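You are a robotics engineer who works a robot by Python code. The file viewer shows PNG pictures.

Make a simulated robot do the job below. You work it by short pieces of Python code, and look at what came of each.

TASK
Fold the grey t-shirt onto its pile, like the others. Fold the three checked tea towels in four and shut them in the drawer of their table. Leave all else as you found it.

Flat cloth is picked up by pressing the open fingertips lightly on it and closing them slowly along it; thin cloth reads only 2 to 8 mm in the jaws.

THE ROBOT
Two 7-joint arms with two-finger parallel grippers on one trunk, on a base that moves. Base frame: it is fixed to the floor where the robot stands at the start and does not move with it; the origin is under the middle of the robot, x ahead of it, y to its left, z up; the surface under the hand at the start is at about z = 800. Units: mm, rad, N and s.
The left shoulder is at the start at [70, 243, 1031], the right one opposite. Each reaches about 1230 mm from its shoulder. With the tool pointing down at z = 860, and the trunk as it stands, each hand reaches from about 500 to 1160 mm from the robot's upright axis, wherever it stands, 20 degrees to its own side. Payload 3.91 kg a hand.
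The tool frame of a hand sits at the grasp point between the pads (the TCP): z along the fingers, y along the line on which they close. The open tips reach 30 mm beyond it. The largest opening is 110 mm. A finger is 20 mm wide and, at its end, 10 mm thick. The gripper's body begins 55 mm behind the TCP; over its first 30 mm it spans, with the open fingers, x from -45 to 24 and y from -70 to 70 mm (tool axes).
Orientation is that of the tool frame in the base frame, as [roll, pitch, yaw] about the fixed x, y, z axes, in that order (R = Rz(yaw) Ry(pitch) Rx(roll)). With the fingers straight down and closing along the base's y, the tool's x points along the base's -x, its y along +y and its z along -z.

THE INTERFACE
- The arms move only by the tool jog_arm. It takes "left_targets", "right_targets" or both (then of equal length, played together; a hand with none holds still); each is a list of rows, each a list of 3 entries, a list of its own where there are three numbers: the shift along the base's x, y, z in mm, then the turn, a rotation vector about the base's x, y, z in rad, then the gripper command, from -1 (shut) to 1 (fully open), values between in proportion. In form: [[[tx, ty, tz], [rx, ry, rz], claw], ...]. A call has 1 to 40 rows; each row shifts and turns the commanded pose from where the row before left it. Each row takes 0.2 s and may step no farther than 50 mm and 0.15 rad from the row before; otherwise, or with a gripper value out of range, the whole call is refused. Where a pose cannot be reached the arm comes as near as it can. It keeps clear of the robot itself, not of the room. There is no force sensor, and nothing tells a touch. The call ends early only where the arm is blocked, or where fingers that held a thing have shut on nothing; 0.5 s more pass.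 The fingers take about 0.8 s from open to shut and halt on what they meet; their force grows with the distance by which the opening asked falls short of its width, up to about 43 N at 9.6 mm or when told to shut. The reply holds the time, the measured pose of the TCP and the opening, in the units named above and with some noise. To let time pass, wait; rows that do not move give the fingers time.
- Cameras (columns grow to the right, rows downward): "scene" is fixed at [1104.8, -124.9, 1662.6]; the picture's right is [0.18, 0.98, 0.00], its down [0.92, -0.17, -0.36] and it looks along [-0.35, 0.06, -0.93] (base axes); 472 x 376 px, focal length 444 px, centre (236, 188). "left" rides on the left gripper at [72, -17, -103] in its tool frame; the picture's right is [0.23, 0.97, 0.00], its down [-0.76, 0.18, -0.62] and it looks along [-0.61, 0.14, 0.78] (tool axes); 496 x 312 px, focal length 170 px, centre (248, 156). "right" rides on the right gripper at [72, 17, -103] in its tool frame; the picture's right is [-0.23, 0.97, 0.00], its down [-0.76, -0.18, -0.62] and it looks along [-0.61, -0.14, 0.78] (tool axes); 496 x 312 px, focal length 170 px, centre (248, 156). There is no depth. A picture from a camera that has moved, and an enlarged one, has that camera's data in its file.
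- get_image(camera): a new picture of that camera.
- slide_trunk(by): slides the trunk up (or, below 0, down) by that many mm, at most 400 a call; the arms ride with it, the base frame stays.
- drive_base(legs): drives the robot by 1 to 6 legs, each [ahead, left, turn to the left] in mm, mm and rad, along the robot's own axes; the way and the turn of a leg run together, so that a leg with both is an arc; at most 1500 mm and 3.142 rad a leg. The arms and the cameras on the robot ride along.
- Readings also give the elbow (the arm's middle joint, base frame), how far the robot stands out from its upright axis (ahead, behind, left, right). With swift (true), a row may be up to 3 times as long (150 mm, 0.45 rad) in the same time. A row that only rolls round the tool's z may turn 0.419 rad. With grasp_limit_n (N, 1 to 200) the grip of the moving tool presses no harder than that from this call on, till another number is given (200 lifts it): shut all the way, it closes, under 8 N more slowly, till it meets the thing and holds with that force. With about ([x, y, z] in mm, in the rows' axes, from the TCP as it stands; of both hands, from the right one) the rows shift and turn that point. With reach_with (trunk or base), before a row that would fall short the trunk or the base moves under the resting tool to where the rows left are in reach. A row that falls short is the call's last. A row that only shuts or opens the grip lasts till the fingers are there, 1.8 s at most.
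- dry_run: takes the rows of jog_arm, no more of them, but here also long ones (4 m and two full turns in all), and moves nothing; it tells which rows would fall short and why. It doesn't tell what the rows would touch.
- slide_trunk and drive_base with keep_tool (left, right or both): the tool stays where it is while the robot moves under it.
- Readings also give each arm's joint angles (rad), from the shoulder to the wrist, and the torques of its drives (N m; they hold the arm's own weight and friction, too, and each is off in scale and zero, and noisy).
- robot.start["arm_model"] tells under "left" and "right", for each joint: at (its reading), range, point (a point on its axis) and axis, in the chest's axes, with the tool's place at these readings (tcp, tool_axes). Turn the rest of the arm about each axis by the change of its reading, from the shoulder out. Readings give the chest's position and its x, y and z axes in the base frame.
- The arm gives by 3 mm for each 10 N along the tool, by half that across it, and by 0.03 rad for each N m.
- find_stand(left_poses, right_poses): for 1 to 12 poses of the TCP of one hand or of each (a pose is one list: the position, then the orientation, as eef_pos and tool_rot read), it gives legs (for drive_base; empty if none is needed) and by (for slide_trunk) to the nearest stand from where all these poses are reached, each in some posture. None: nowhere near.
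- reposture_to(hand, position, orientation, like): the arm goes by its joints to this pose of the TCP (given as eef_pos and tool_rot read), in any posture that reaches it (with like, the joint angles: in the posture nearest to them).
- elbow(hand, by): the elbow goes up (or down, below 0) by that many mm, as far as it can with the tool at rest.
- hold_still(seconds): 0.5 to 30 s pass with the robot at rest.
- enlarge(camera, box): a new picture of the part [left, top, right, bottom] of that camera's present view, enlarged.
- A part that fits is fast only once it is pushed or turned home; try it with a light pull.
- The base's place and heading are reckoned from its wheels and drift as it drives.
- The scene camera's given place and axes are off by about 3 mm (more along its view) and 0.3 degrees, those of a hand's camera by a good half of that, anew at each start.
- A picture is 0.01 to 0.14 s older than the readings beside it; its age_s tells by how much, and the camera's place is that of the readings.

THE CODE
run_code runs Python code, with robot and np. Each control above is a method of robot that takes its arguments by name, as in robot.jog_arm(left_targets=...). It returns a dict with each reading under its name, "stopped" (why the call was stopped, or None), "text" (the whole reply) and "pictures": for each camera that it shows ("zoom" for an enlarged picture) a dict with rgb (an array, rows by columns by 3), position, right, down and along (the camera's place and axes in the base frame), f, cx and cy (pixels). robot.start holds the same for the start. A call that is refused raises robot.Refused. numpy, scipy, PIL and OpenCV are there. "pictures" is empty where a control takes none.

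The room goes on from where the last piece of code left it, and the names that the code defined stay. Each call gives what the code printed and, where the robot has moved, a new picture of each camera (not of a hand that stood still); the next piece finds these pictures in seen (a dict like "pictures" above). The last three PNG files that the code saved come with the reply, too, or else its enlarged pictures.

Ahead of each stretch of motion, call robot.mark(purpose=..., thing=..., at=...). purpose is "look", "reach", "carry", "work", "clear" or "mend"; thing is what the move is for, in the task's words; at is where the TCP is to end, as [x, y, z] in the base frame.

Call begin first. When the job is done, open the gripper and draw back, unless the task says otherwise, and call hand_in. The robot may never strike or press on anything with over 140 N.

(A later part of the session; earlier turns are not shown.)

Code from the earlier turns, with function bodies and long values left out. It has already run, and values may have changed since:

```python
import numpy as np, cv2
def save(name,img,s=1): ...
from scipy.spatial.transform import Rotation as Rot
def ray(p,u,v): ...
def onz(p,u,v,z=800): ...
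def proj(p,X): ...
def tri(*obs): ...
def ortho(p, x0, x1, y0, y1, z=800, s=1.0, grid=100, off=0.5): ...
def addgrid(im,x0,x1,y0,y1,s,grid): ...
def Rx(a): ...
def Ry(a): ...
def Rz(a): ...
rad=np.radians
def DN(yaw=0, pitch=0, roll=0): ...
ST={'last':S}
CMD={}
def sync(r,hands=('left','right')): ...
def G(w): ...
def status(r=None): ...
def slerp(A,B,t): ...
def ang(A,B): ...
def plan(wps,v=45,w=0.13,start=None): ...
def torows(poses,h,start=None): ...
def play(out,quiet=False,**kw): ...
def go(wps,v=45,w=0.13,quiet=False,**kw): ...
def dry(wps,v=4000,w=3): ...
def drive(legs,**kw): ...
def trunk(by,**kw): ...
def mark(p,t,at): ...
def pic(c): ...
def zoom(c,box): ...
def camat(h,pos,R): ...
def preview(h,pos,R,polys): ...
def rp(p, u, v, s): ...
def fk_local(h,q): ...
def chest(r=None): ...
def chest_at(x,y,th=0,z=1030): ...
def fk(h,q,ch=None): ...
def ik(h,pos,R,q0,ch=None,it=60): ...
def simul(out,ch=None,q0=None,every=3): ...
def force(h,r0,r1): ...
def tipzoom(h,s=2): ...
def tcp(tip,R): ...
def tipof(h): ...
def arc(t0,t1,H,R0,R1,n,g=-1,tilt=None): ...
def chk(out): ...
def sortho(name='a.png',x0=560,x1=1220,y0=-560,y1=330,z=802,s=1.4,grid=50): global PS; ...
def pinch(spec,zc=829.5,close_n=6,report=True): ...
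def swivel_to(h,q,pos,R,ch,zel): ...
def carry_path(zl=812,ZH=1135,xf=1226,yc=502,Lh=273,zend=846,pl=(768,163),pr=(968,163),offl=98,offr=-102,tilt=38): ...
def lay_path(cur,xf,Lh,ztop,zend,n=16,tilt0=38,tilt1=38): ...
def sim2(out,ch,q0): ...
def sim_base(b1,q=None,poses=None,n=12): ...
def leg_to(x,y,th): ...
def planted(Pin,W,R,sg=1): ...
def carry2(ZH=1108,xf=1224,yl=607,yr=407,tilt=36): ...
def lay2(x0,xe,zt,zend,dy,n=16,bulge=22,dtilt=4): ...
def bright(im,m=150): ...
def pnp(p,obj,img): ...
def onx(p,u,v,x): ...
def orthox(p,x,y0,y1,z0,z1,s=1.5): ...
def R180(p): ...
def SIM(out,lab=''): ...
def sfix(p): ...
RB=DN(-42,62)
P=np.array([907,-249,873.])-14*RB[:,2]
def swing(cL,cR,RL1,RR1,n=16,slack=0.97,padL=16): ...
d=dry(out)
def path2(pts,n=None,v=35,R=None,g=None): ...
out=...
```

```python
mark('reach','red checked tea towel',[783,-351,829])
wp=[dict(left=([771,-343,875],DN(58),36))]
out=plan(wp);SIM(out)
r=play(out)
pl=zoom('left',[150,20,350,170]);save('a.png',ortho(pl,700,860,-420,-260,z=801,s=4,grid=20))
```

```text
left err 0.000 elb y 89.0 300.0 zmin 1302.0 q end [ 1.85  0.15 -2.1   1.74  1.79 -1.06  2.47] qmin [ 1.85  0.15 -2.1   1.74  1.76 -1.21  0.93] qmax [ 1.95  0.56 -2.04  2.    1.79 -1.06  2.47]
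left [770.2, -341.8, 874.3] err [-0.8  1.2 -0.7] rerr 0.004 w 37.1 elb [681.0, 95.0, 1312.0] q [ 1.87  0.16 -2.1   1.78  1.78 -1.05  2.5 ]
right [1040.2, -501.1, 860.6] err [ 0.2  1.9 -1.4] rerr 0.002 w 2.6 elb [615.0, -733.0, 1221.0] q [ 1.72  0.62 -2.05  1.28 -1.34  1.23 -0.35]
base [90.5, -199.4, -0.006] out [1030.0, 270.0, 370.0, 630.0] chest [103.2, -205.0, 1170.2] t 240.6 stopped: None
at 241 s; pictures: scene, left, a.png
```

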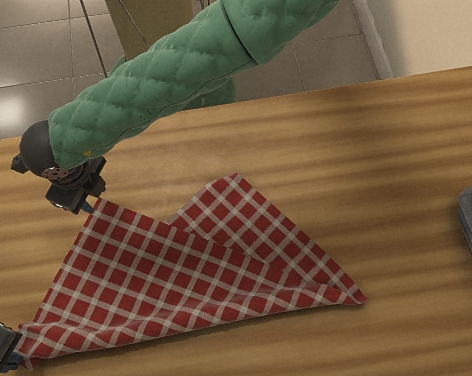

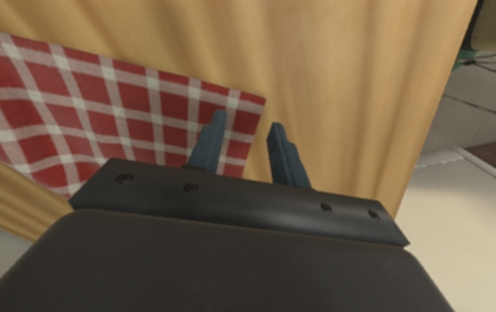

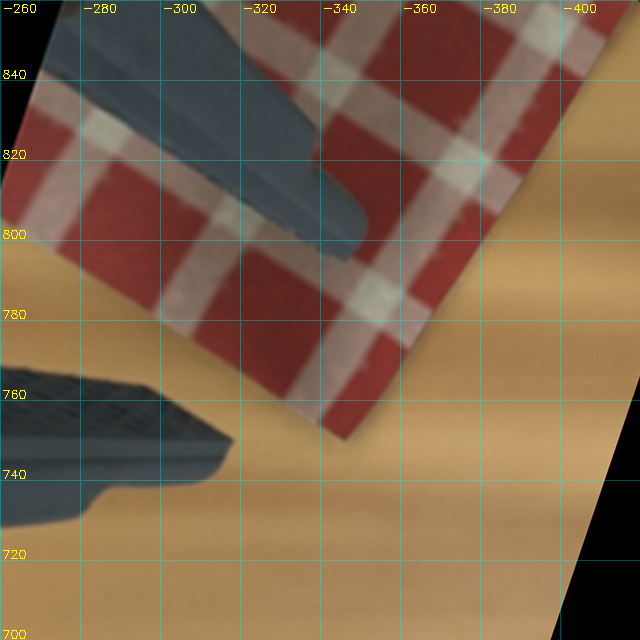

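```python
SOFF=np.array([0.,3,0])
r=pinch(dict(left=([777.5,-347],DN(58),[12.7,-8])),zc=828.3,close_n=8)
save('a.png',tipzoom('left'),2)
```

```text
left touch z 831.1 F [ 0.4 -0.9  7.3]
left [789.2, -352.6, 831.1] err [-1.   2.4  2.8] rerr 0.007 w 0.0 elb [690.0, 75.0, 1277.0] q [ 1.81  0.12 -2.12  1.69  1.76 -1.04  2.46]
right [1040.0, -501.1, 860.9] err [ 0.   1.9 -1.1] rerr 0.002 w 2.6 elb [615.0, -733.0, 1219.0] q [ 1.72  0.62 -2.05  1.28 -1.34  1.23 -0.35]
base [90.5, -199.4, -0.006] out [1030.0, 270.0, 360.0, 630.0] chest [102.0, -204.4, 1168.7] t 245.0 stopped: None
at 245 s; pictures: scene, left, a.png
```

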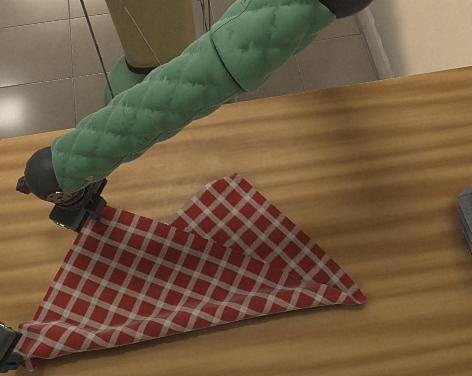

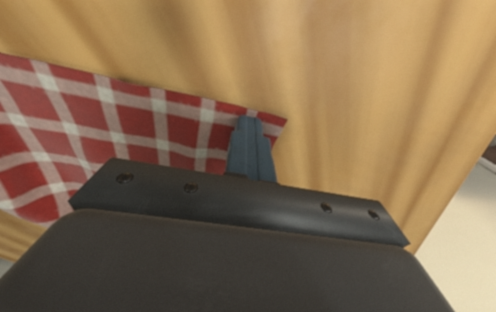

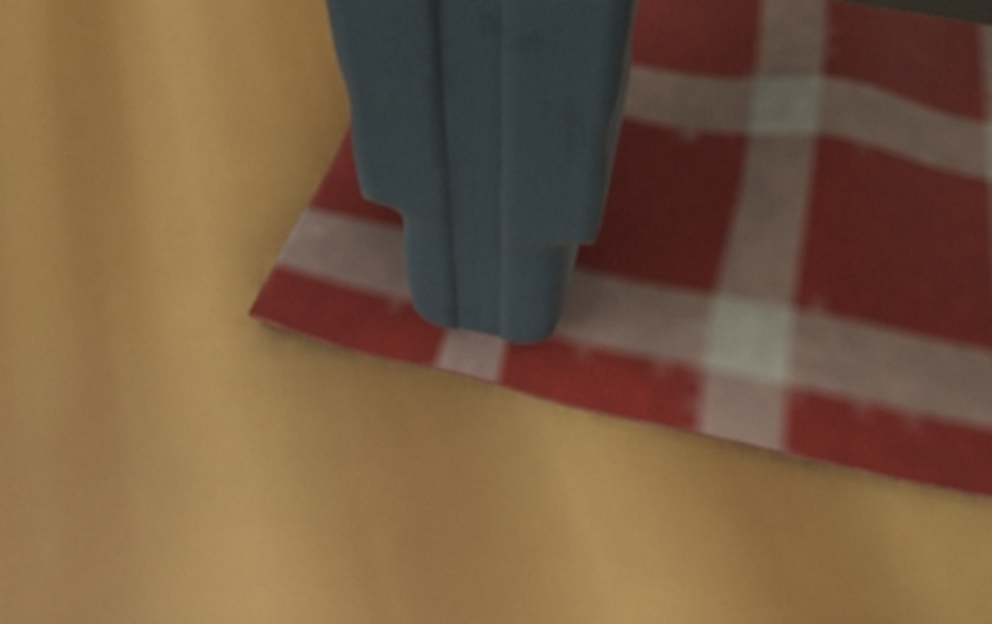

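```python
mark('mend','red checked tea towel',[811,-367,828])
go([dict(left=([791,-356,840],),n=1),dict(left=([793.5,-357,840],None,54),n=3),dict(left=(),n=1)],quiet=True)
r0=ST['last'];r1=go([dict(left=([793.5,-357,827],),v=5)],quiet=True);print(force('left',r0,r1))
r=go([dict(left=([812,-368.7,827],None,0),n=12),dict(left=(),n=2)])
save('a.png',tipzoom('left'),2)
```

```text
[-0.6 -0.3  9.9]
left [810.4, -366.6, 831.1] err [-1.6  2.1  4.1] rerr 0.003 w 6.4 elb [692.0, 61.0, 1269.0] q [ 1.79  0.1  -2.11  1.62  1.78 -1.05  2.43]
right [1040.0, -501.1, 861.0] err [ 0.   1.9 -1. ] rerr 0.002 w 2.6 elb [616.0, -733.0, 1219.0] q [ 1.72  0.62 -2.05  1.28 -1.34  1.23 -0.35]
base [90.5, -199.4, -0.006] out [1030.0, 270.0, 340.0, 630.0] chest [101.7, -204.3, 1169.5] t 250.6 stopped: None
at 251 s; pictures: scene, left, a.png
```

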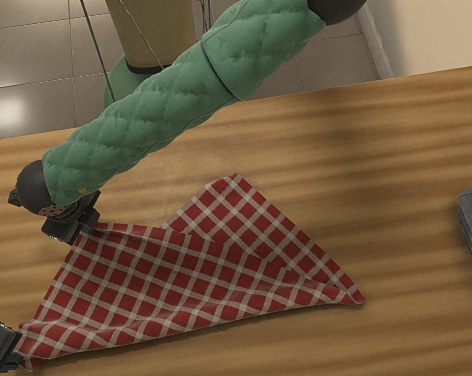

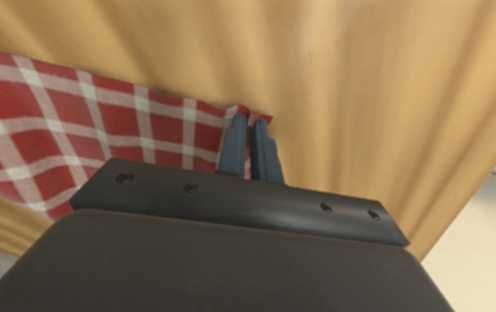

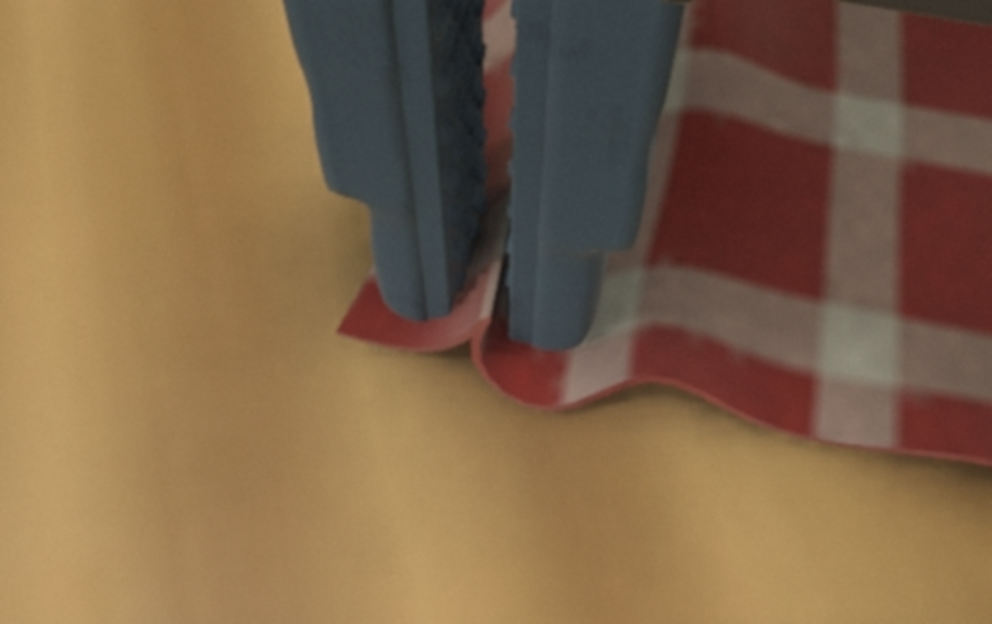

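```python
def pairpath(way,n,RL1,RR1,d1,a1,padL=30,padR=30,ease=.5):
    """centre follows way (pchip); the pair's length goes to d1 and its heading to a1 (deg)"""
    from scipy.interpolate import PchipInterpolator
    l0=CMD['left'][0]+padL*CMD['left'][1][:,2];r0=CMD['right'][0]+padR*CMD['right'][1][:,2]
    P=np.array([(l0+r0)/2]+[np.array(p,float) for p in way]);t=np.r_[0,np.cumsum(np.linalg.norm(np.diff(P,axis=0),axis=1))];f=PchipInterpolator(t/t[-1],P)
    d=l0-r0;d0=np.linalg.norm(d[:2]);a0=np.degrees(np.arctan2(d[1],d[0]));a0=a0+360*np.round((a1-a0)/360);o={'left':[],'right':[]}
    for i in range(1,n+1):
        s=(1-ease)*i/n+ease*(1-np.cos(np.pi*i/n))/2;a=rad(a0+(a1-a0)*s);L=d0+(d1-d0)*s
        dd=np.array([L*np.cos(a),L*np.sin(a),d[2]*max(0,1-3*s)]);c=f(s)
        Rl=slerp(CMD['left'][1],RL1,s);Rr=slerp(CMD['right'][1],RR1,s)
        o['left'].append([c+dd/2-padL*Rl[:,2],Rl,-1]);o['right'].append([c-dd/2-padR*Rr[:,2],Rr,-1])
    return o
RLh=DN(0,25);RRh=Ry(-rad(25))@DN(-180)
out=pairpath([[900,-400,900],[740,-260,1230],[565,-170,1400]],24,RLh,RRh,268,90);chk(out);SIM(out);d=dry(out)
if 'every row' in d['text']:
    mark('work','red checked tea towel',out['left'][-1][0])
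    r=play(out)
    save('a.png',np.hstack([R180(pic('left')),R180(pic('right'))]),1.5)
```

```text
left 24 max step 40.5 0.059
right 24 max step 42.5 0.055
 left err 0.001 elb y 65.0 437.0 zmin 1271.0 q end [ 2.62  0.89 -1.69  2.21  2.09 -1.64  1.31] qmin [ 1.79  0.11 -2.11  1.62  1.78 -1.64  1.31] qmax [ 2.62  0.89 -1.69  2.21  2.09 -1.06  2.39]
 right err 0.000 elb y -820.0 -735.0 zmin 1220.0 q end [ 2.68  0.75 -1.75  2.18 -1.01  1.54  1.37] qmin [ 1.72  0.62 -2.05  1.28 -1.36  1.23 -0.33] qmax [ 2.68  0.82 -1.75  2.18 -1.01  1.54  1.37]
every row is in reach
left [549.7, -33.4, 1427.2] err [-2.6  2.6  0. ] rerr 0.006 w 2.2 elb [346.0, 439.0, 1489.0] q [ 2.62  0.89 -1.68  2.22  2.1  -1.65  1.33]
right [549.5, -301.1, 1427.7] err [-2.8  2.9  0.5] rerr 0.007 w 2.6 elb [359.0, -788.0, 1539.0] q [ 2.66  0.75 -1.71  2.18 -1.01  1.56  1.39]
base [90.4, -199.4, -0.006] out [500.0, 270.0, 720.0, 670.0] chest [96.0, -200.8, 1169.8] t 256.5 stopped: None
at 258 s; pictures: scene, right, left, a.png
```

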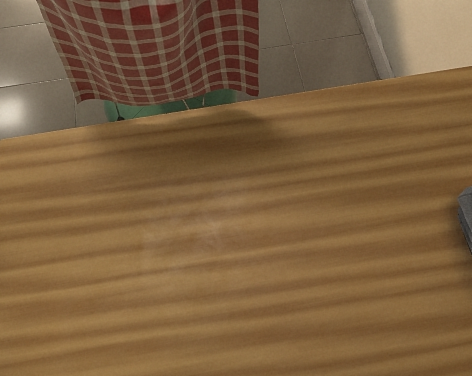

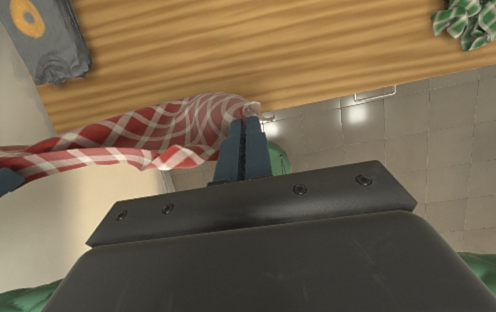

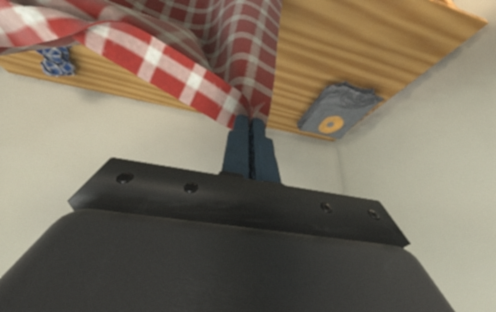

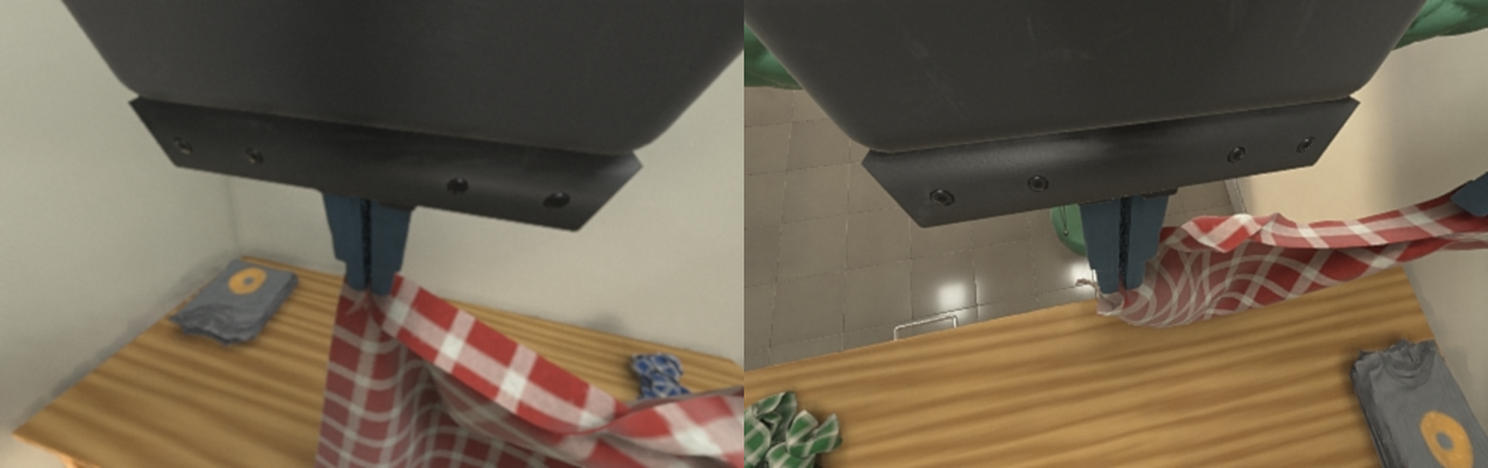

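```python
zl=zoom('left',[0,0,280,150]);save('a.png',R180(zl),2.5)
zr=zoom('right',[0,70,280,210]);save('b.png',R180(zr),2.5)
zs=zoom('scene',[30,0,280,130]);save('c.png',zs['rgb'],2.4)
```

```text
at 260 s; pictures: a.png, b.png, c.png
```

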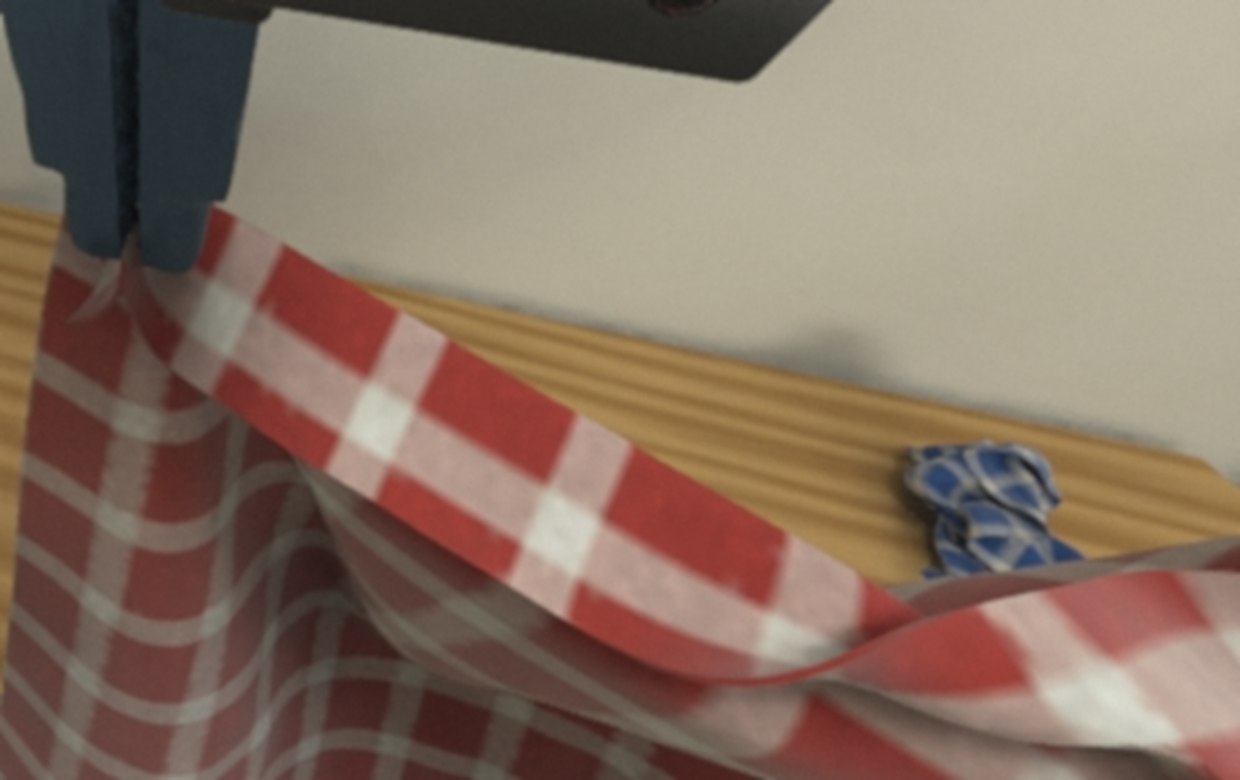

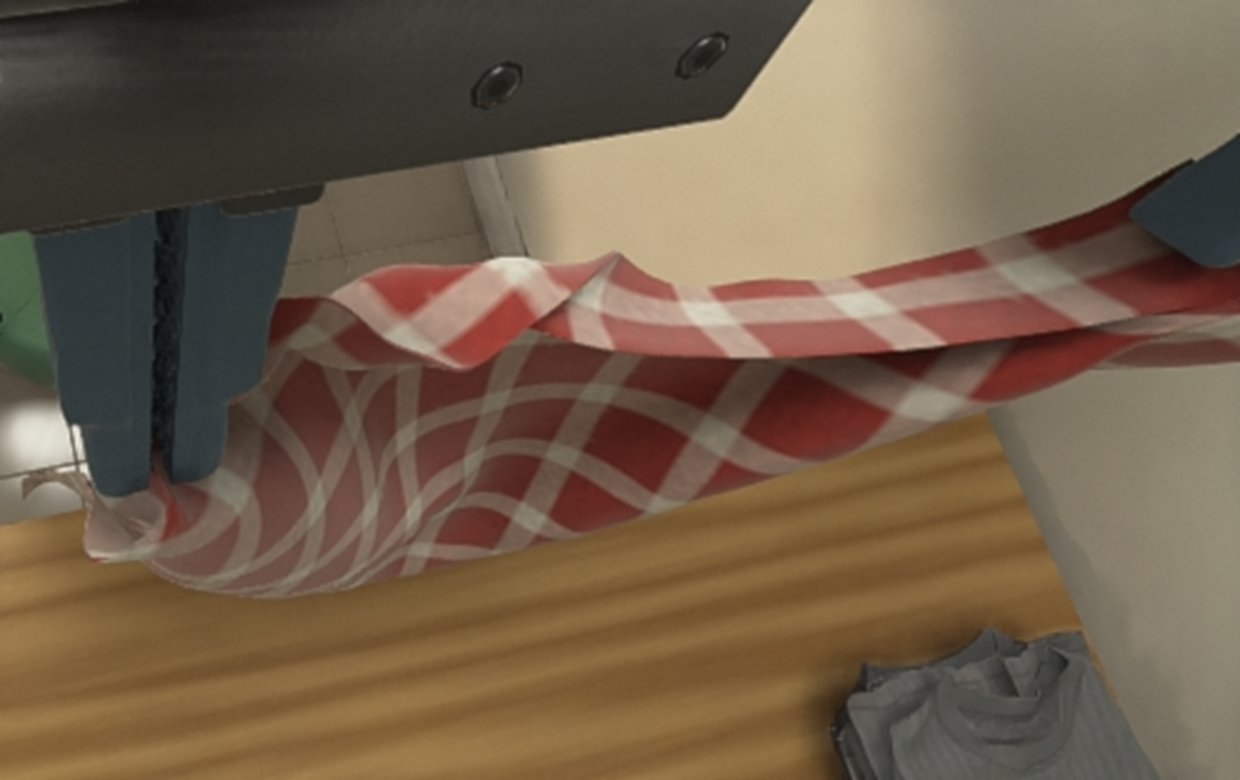

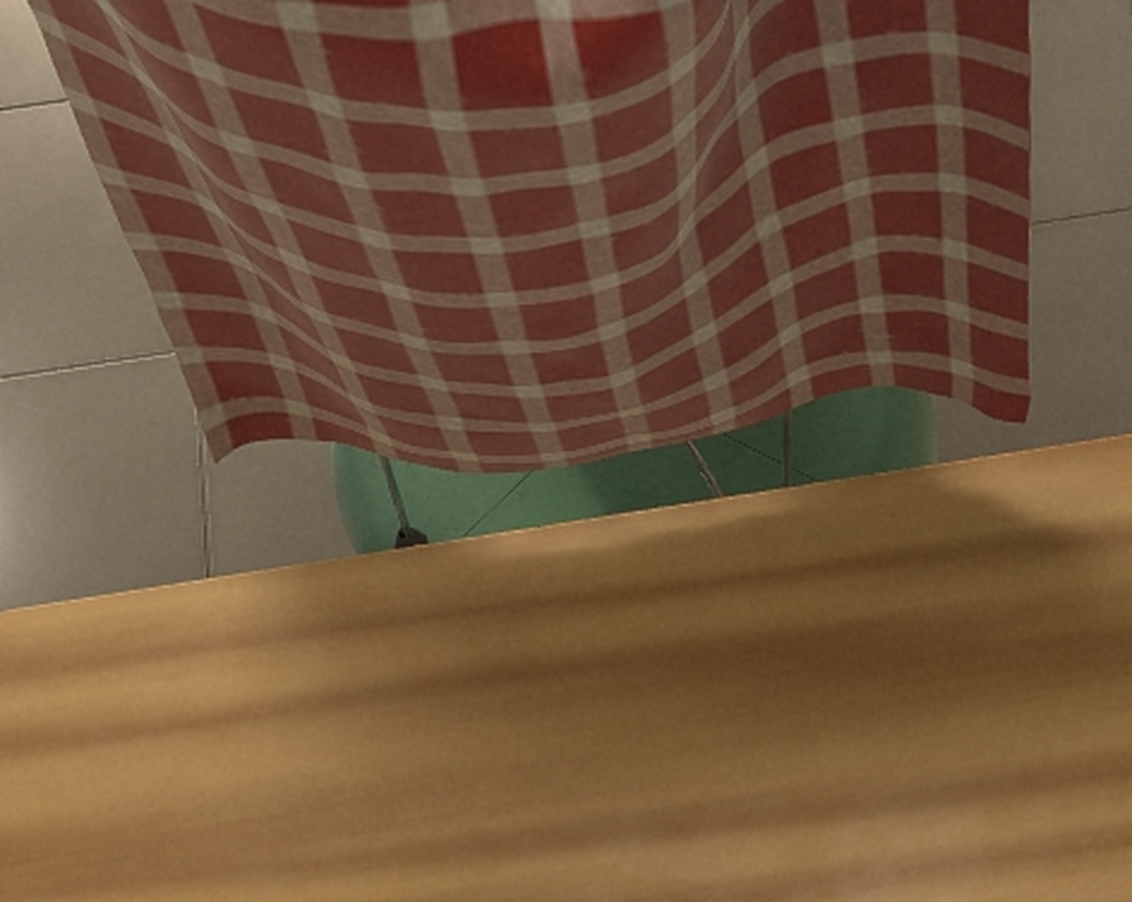

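```python
o1=path2(dict(left=[[535,-26,1215]],right=[[535,-314,1215]]),n=7)
st={h:o1[h][-1] for h in o1}
save_cmd={h:list(CMD[h]) for h in CMD};CMD.update({h:list(st[h]) for h in st})
o2=path2(dict(left=[[680,-26,1120],[930,-26,950],[1130,-26,865],[1180,-26,860]],right=[[680,-314,1120],[930,-314,950],[1130,-314,865],[1180,-314,860]]),v=36)
CMD.update(save_cmd)
out={h:o1[h]+o2[h] for h in o1};chk(out);SIM(out);d=dry(out)
if 'every row' in d['text']:
    mark('work','red checked tea towel',out['left'][-1][0])
    r=play(out)
    sortho()
```

```text
left 31 max step 36.3 0.000
right 31 max step 36.3 0.000
 left err 0.063 elb y 212.0 465.0 zmin 1203.0 q end [ 1.66  0.38 -2.03  1.04  1.57 -0.91  0.74] qmin [ 1.66  0.38 -2.12  1.04  1.34 -1.61  0.74] qmax [ 2.59  0.96 -1.7   2.49  2.07 -0.9   1.48]
 right err 0.018 elb y -806.0 -569.0 zmin 1205.0 q end [ 1.66  0.29 -2.05  1.01 -1.56  0.92  0.79] qmin [ 1.66  0.29 -2.13  1.01 -1.78  0.91  0.79] qmax [ 2.63  0.8  -1.73  2.49 -1.05  1.53  1.62]
left hand would fall short: row 7 (row 7: joint 4 at its end (1 is at the shoulder); short by 23.0 mm and 0.0 rad; another posture of the arm reaches the last pose; with reach_with the robot looks for a place from which the rows are in reach)
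at 260 s; pictures: scene
```

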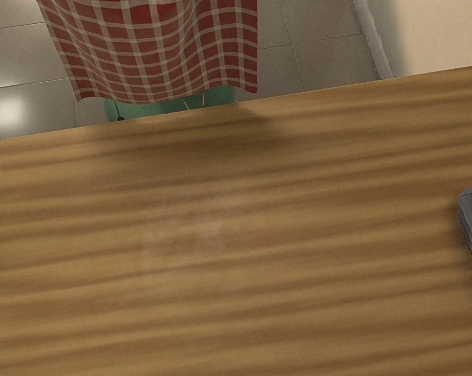

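```python
def chain(*fs):
    sv={h:list(CMD[h]) for h in CMD};out=None
    try:
        for f in fs:
            o=f()
            if out is None: out={h:list(o[h]) for h in o}
            else:
                n0=len(next(iter(out.values())));n1=len(next(iter(o.values())))
                for h in set(out)|set(o):
                    if h not in out: out[h]=[list(CMD[h])]*n0
                    out[h]=out[h]+(o[h] if h in o else [list(CMD[h])]*n1)
            CMD.update({h:list(o[h][-1]) for h in o})
    finally: CMD.update(sv)
    return out
def dry2(out):
    n=len(next(iter(out.values())))
    if n>40:
        idx=sorted(set(np.linspace(0,n-1,40).round().astype(int)));out={h:[out[h][i] for i in idx] for h in out}
    return 'every row' in dry(out)['text']
def PR(p): return dict(left=DN(0,p),right=Ry(-rad(p))@DN(-180))
out=chain(lambda:path2(dict(left=[[540,-26,1230]],right=[[540,-314,1230]]),n=7,R=PR(10)),
          lambda:path2(dict(left=[[680,-26,1130],[930,-26,950],[1130,-26,865],[1180,-26,860]],right=[[680,-314,1130],[930,-314,950],[1130,-314,865],[1180,-314,860]]),v=36,R=PR(25)))
chk(out);SIM(out)
if dry2(out):
    mark('work','red checked tea towel',out['left'][-1][0])
    r=play(out)
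    sortho()
```

```text
left 31 max step 36.3 0.044
right 31 max step 36.3 0.044
 left err 0.000 elb y 214.0 460.0 zmin 1197.0 q end [ 1.65  0.39 -2.    1.04  1.55 -0.92  0.74] qmin [ 1.65  0.39 -2.07  1.04  1.44 -1.62  0.74] qmax [ 2.59  0.95 -1.7   2.4   2.11 -0.92  1.39]
 right err 0.000 elb y -805.0 -568.0 zmin 1207.0 q end [ 1.67  0.29 -2.06  1.01 -1.55  0.91  0.79] qmin [ 1.67  0.29 -2.12  1.01 -1.66  0.91  0.79] qmax [ 2.62  0.8  -1.73  2.37 -1.    1.54  1.47]
every row is in reach
left [1167.0, -23.9, 884.7] err [-0.3  2.1 -2.5] rerr 0.006 w 2.2 elb [666.0, 232.0, 1212.0] q [ 1.69  0.42 -2.02  1.12  1.52 -0.92  0.78]
right [1167.1, -311.0, 885.8] err [-0.2  3.  -1.4] rerr 0.008 w 2.6 elb [681.0, -583.0, 1221.0] q [ 1.7   0.32 -2.06  1.08 -1.58  0.92  0.84]
base [90.5, -199.4, -0.006] out [1120.0, 270.0, 530.0, 480.0] chest [105.1, -200.9, 1168.0] t 267.2 stopped: None
at 268 s; pictures: scene, right, left, a.png
```

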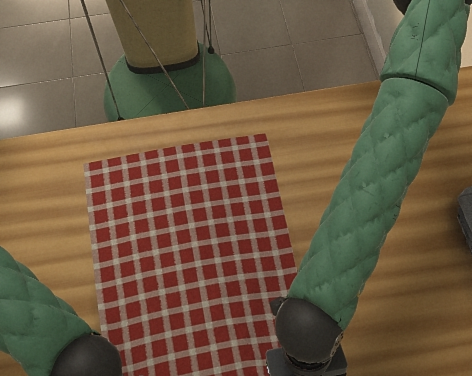

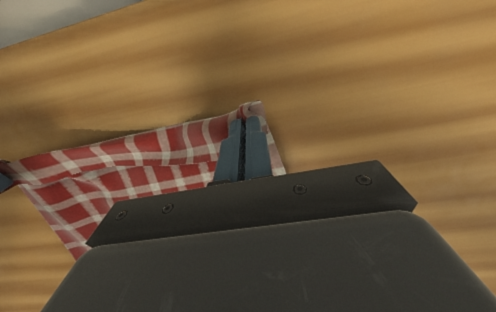

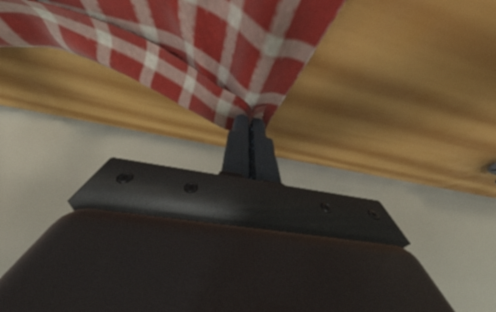

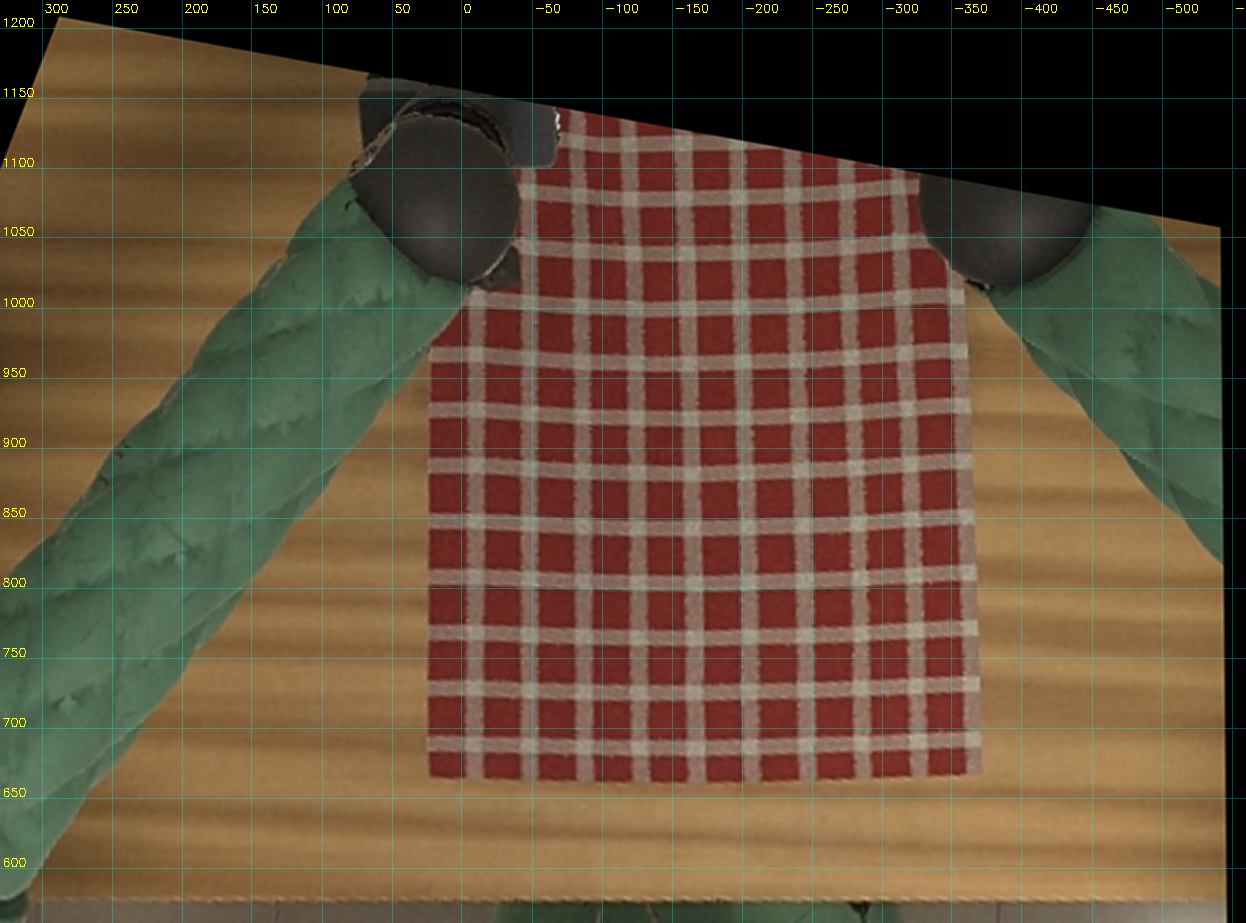

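```python
def foldback(yl,yr,xe,H=150,n=22,p1=8,ze=812):
    o={};R1=PR(p1)
    for h,y in (('left',yl),('right',yr)):
        t0=tipof(h);a=arc(t0,[xe,y,ze],H,CMD[h][1],R1[h],n)
        for i,q in enumerate(a):  # width is reached early
            s=min(1,(i+1)/6);q[0][1]=t0[1]+(y-t0[1])*s
        o[h]=a
    return o
out=foldback(-33,-335,680);chk(out);SIM(out)
if dry2(out):
    mark('work','red checked tea towel',out['left'][-1][0])
    r=play(out)
    sortho()
    zl=zoom('left',[130,20,370,170]);zr=zoom('right',[130,20,370,170])
    save('b.png',np.hstack([ortho(zl,620,760,-100,60,z=802,s=4,grid=20),ortho(zr,620,760,-420,-260,z=802,s=4,grid=20)]))
```

```text
left 22 max step 43.5 0.017
right 22 max step 43.5 0.017
 left err 0.001 elb y 223.0 414.0 zmin 1208.0 q end [ 1.83  0.8  -2.19  2.27  1.27 -1.11  1.52] qmin [ 1.68  0.4  -2.19  1.09  1.27 -1.18  0.75] qmax [ 1.99  0.82 -2.    2.28  1.59 -0.94  1.52]
 right err 0.001 elb y -776.0 -581.0 zmin 1217.0 q end [ 1.87  0.7  -2.23  2.25 -1.85  1.07  1.59] qmin [ 1.7   0.32 -2.23  1.06 -1.85  0.93  0.8 ] qmax [ 2.03  0.72 -2.04  2.27 -1.52  1.13  1.59]
every row is in reach
left [674.7, -31.3, 840.9] err [-1.1  1.7 -0.8] rerr 0.004 w 2.2 elb [549.0, 410.0, 1253.0] q [ 1.83  0.81 -2.19  2.28  1.26 -1.12  1.53]
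right [675.0, -333.0, 840.6] err [-0.8  2.  -1.1] rerr 0.008 w 2.6 elb [578.0, -777.0, 1258.0] q [ 1.82  0.72 -2.17  2.26 -1.86  1.11  1.58]
base [90.5, -199.4, -0.006] out [670.0, 270.0, 710.0, 670.0] chest [100.2, -201.1, 1170.3] t 273.1 stopped: None
at 273 s; pictures: scene, right, left, a.png, b.png
```

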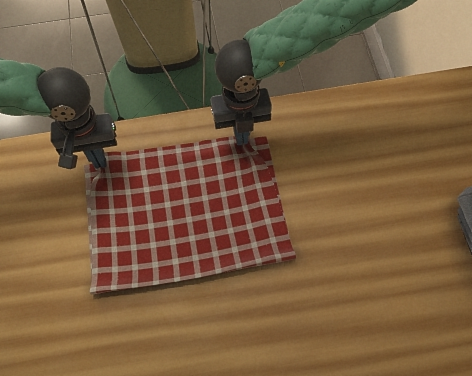

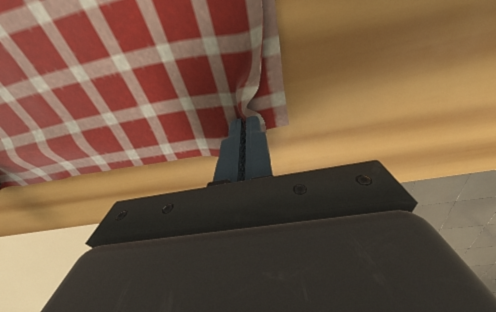

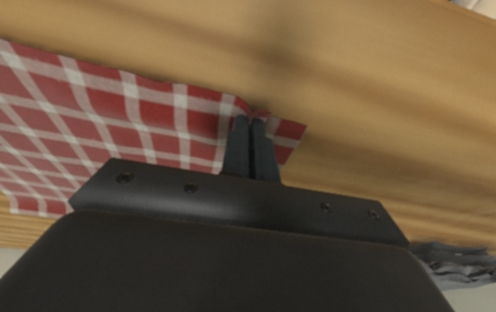

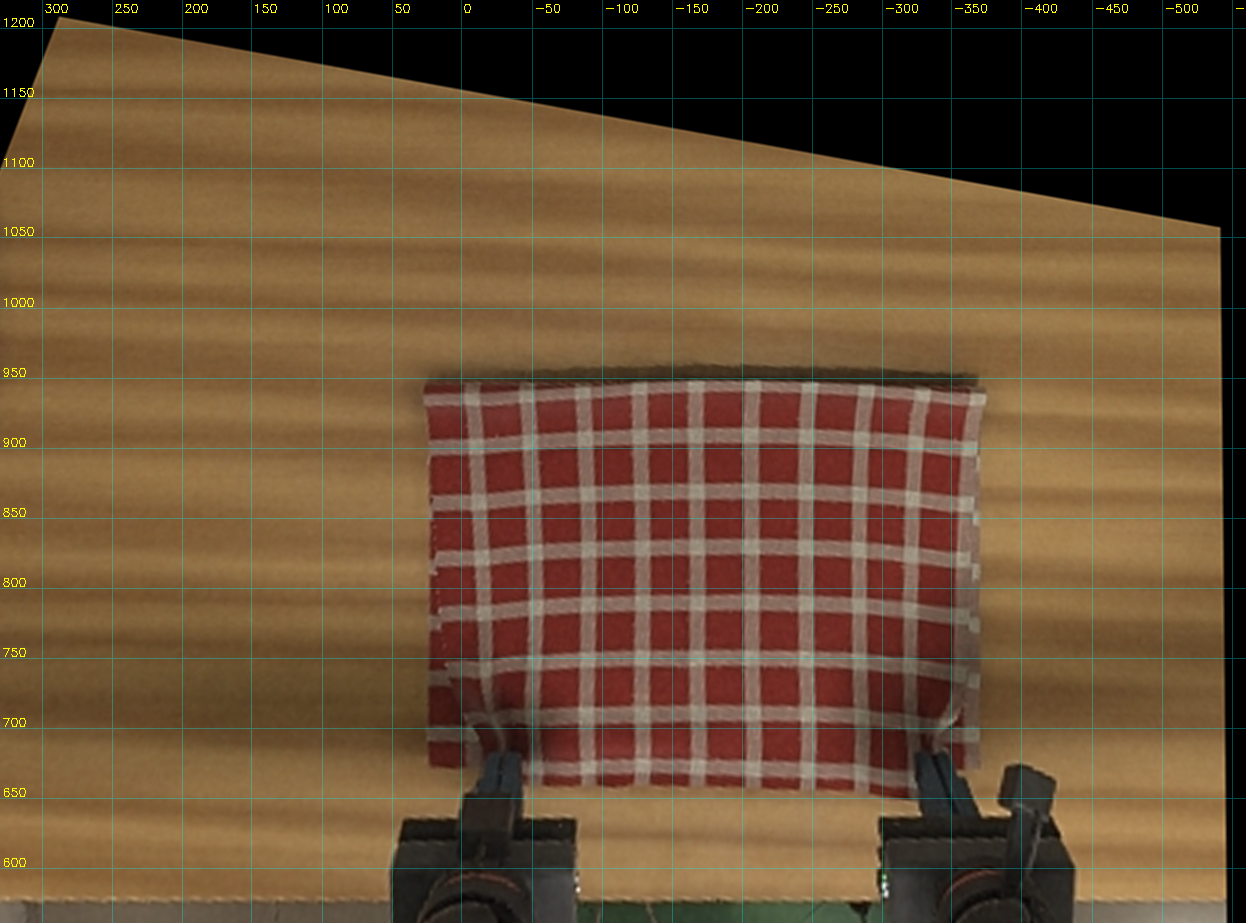

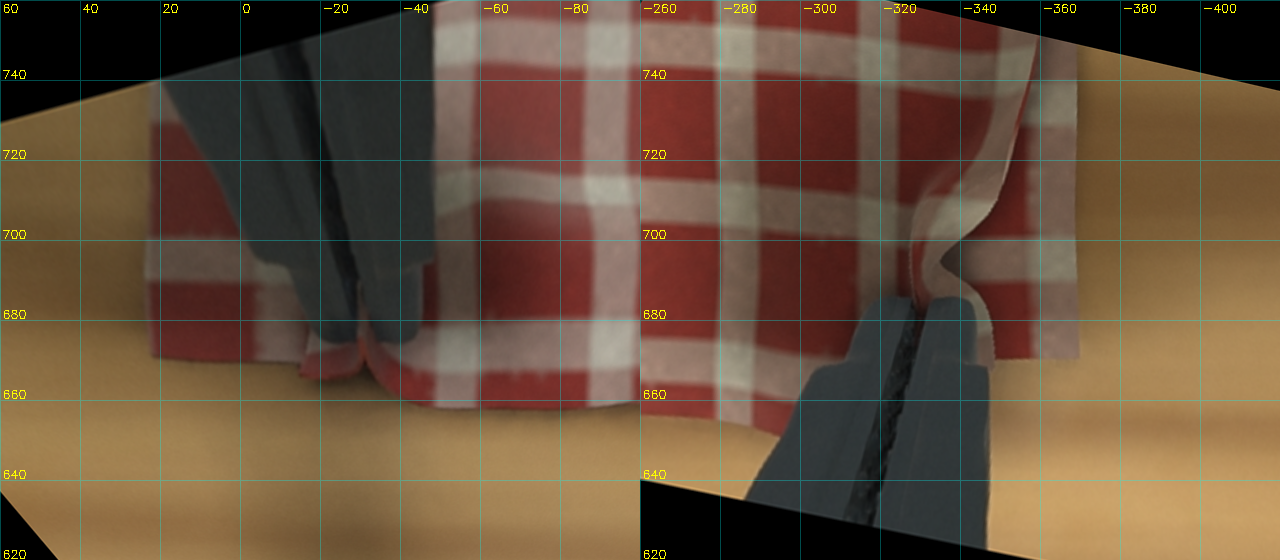

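```python
def release_spread(xl,yl,wl,xr,yr,wr,z=832):
    # inner fingers stay, outer ones slide out
    R=PR(0)
    return [dict(left=([xl,yl,z+3],R['left']),right=([xr,yr,z+3],R['right']),n=2),dict(left=([xl,yl,z],),right=([xr,yr,z],),n=1),
        dict(left=([xl,yl+wl/2,z],None,wl),right=([xr,yr-wr/2,z],None,wr),n=5),dict(left=(),right=(),n=1),
        dict(left=([xl,yl+wl/2,z+35],),right=([xr,yr-wr/2,z+35],),n=2)]
mark('clear','red checked tea towel',[690,-15,870])
r=go(release_spread(690,-33,40,693,-335,24),quiet=True)
RHd=DN(-90,35)
wp=[dict(left=([700,40,960],None,54),right=([560,-560,960],DN(-150),54))]
r=go(wp)
sortho()
```

```text
left [698.0, 41.0, 959.8] err [-2.   1.  -0.2] rerr 0.002 w 54.6 elb [469.0, 468.0, 1296.0] q [ 2.01  0.97 -2.13  2.22  1.65 -1.28  1.17]
right [558.3, -557.7, 960.0] err [-1.7  2.3  0. ] rerr 0.006 w 54.6 elb [276.0, -972.0, 1213.0] q [ 2.07  1.4  -2.15  2.48 -1.59  1.45  0.53]
base [90.4, -199.4, -0.006] out [670.0, 270.0, 760.0, 860.0] chest [97.4, -202.4, 1170.4] t 278.0 stopped: None
at 278 s; pictures: scene, right, left, a.png
```

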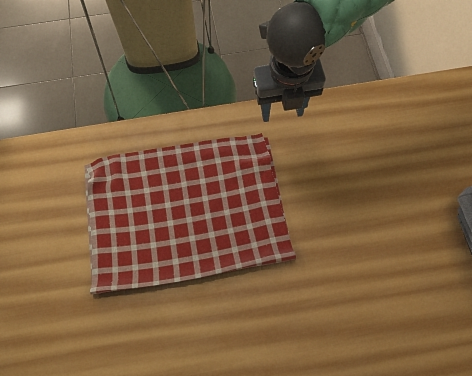

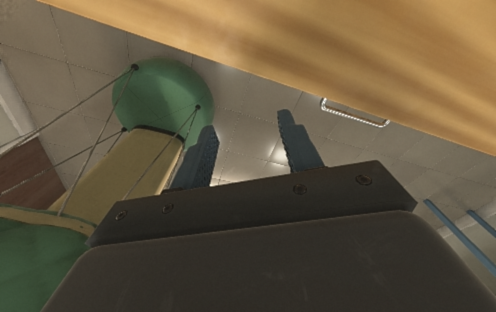

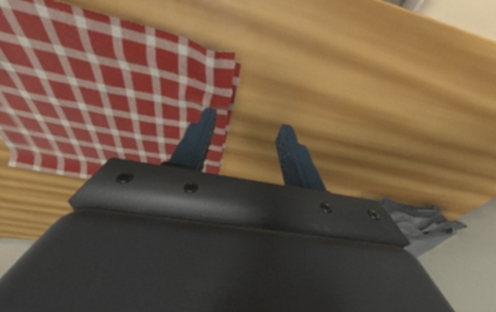

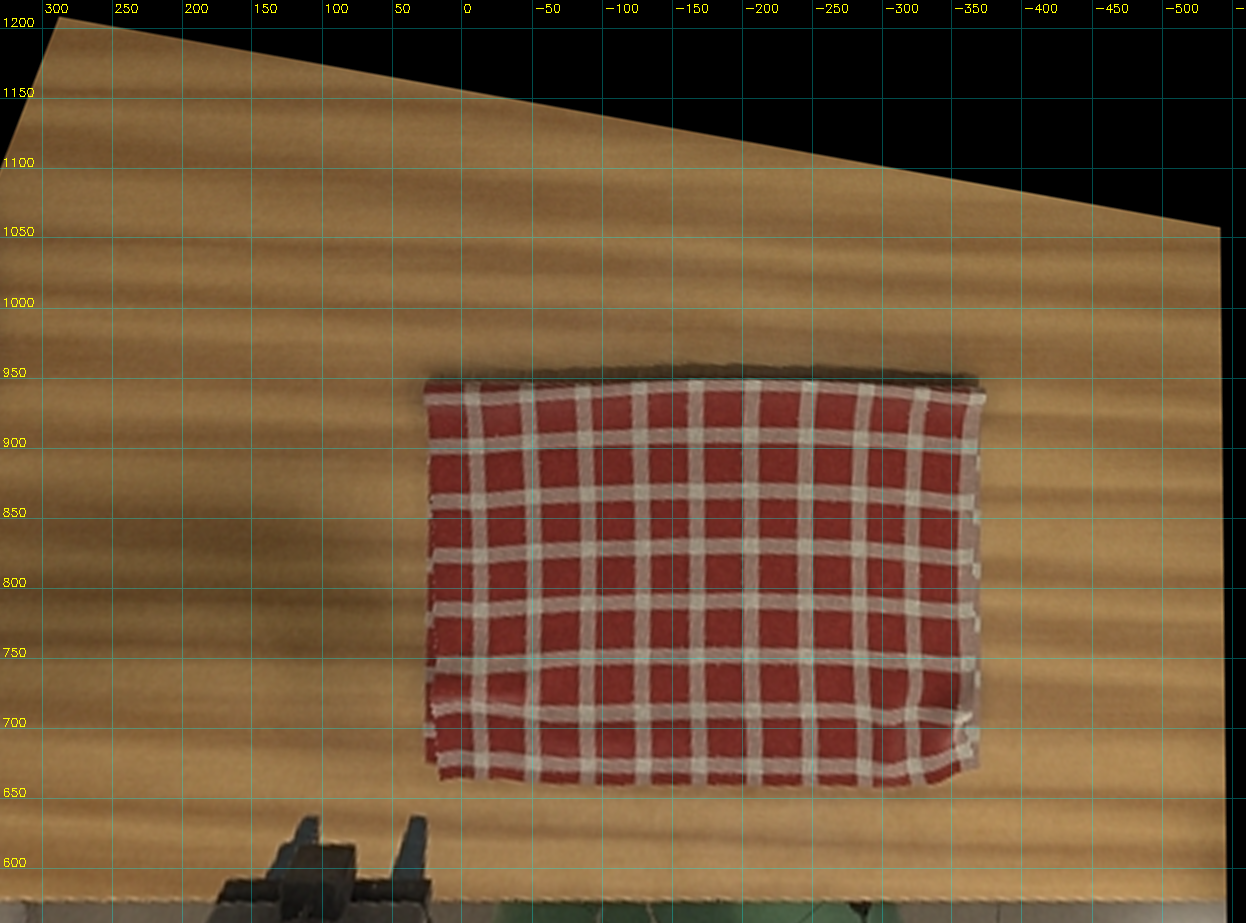

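```python
zr=zoom('right',[305,80,405,145]);save('a.png',R180(zr),2.5)
pr=pic('right')
print('edge',onz(pr,250,77,800).round(1),onz(pr,480,145,800).round(1))
save('b.png',ortho(zr,480,640,-920,-680,z=718,s=4,grid=20))
RD=Ry(-rad(65))@DN(-90)
wp=[dict(right=([470,-790,800],RD,32)),dict(right=([480,-802,740],)),dict(right=([526,-802,721],)),dict(right=([180,-802,721],))]
out=plan(wp);s=SIM(out);print(s['right'][0][::3].round());print(s['right'][1][::3].round(2));dry2(out)
```

```text
edge [ 569.2 -556.9  800. ] [  582.8 -1004.2   800. ]
 right err 0.159 elb y -986.0 -769.0 zmin 992.0 q end [ 1.38  2.54 -2.54  2.21 -2.41 -0.45 -1.47] qmin [ 1.08  1.45 -2.55  2.19 -2.84 -0.45 -1.47] qmax [ 2.05  2.54 -1.64  2.49 -1.73  1.45  0.44]
[[ 253. -977. 1198.]
 [ 156. -986. 1156.]
 [  64. -976. 1217.]
 [-143. -872. 1026.]
 [-175. -835.  995.]
 [-118. -884. 1013.]
 [-230. -789. 1012.]
 [-274. -770. 1128.]]
[[ 2.05  1.45 -2.17  2.49 -1.73  1.45  0.44]
 [ 1.74  1.64 -1.99  2.49 -2.1   1.32  0.09]
 [ 1.08  1.83 -1.64  2.49 -2.65  0.84  0.03]
 [ 1.94  2.28 -2.42  2.48 -2.81  0.62 -0.65]
 [ 1.98  2.37 -2.51  2.29 -2.83  0.23 -0.92]
 [ 1.99  2.23 -2.55  2.19 -2.84  0.21 -0.83]
 [ 1.88  2.49 -2.55  2.25 -2.84  0.06 -1.02]
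 [ 1.6   2.54 -2.5   2.22 -2.84 -0.22 -1.02]]
right hand would fall short: row 2, 3, 4, 5, 6, 7, 8, 9, 10, 11, 12, 18, 19, 20, 21, 22, 23, 24 (row 2: joint 4 at its end (1 is at the shoulder); short by 23.0 mm and 0.122 rad; another posture of the arm reaches the last pose; with reach_with the robot looks for a place from which the rows are in reach)
at 278 s; pictures: scene, a.png, b.png
```

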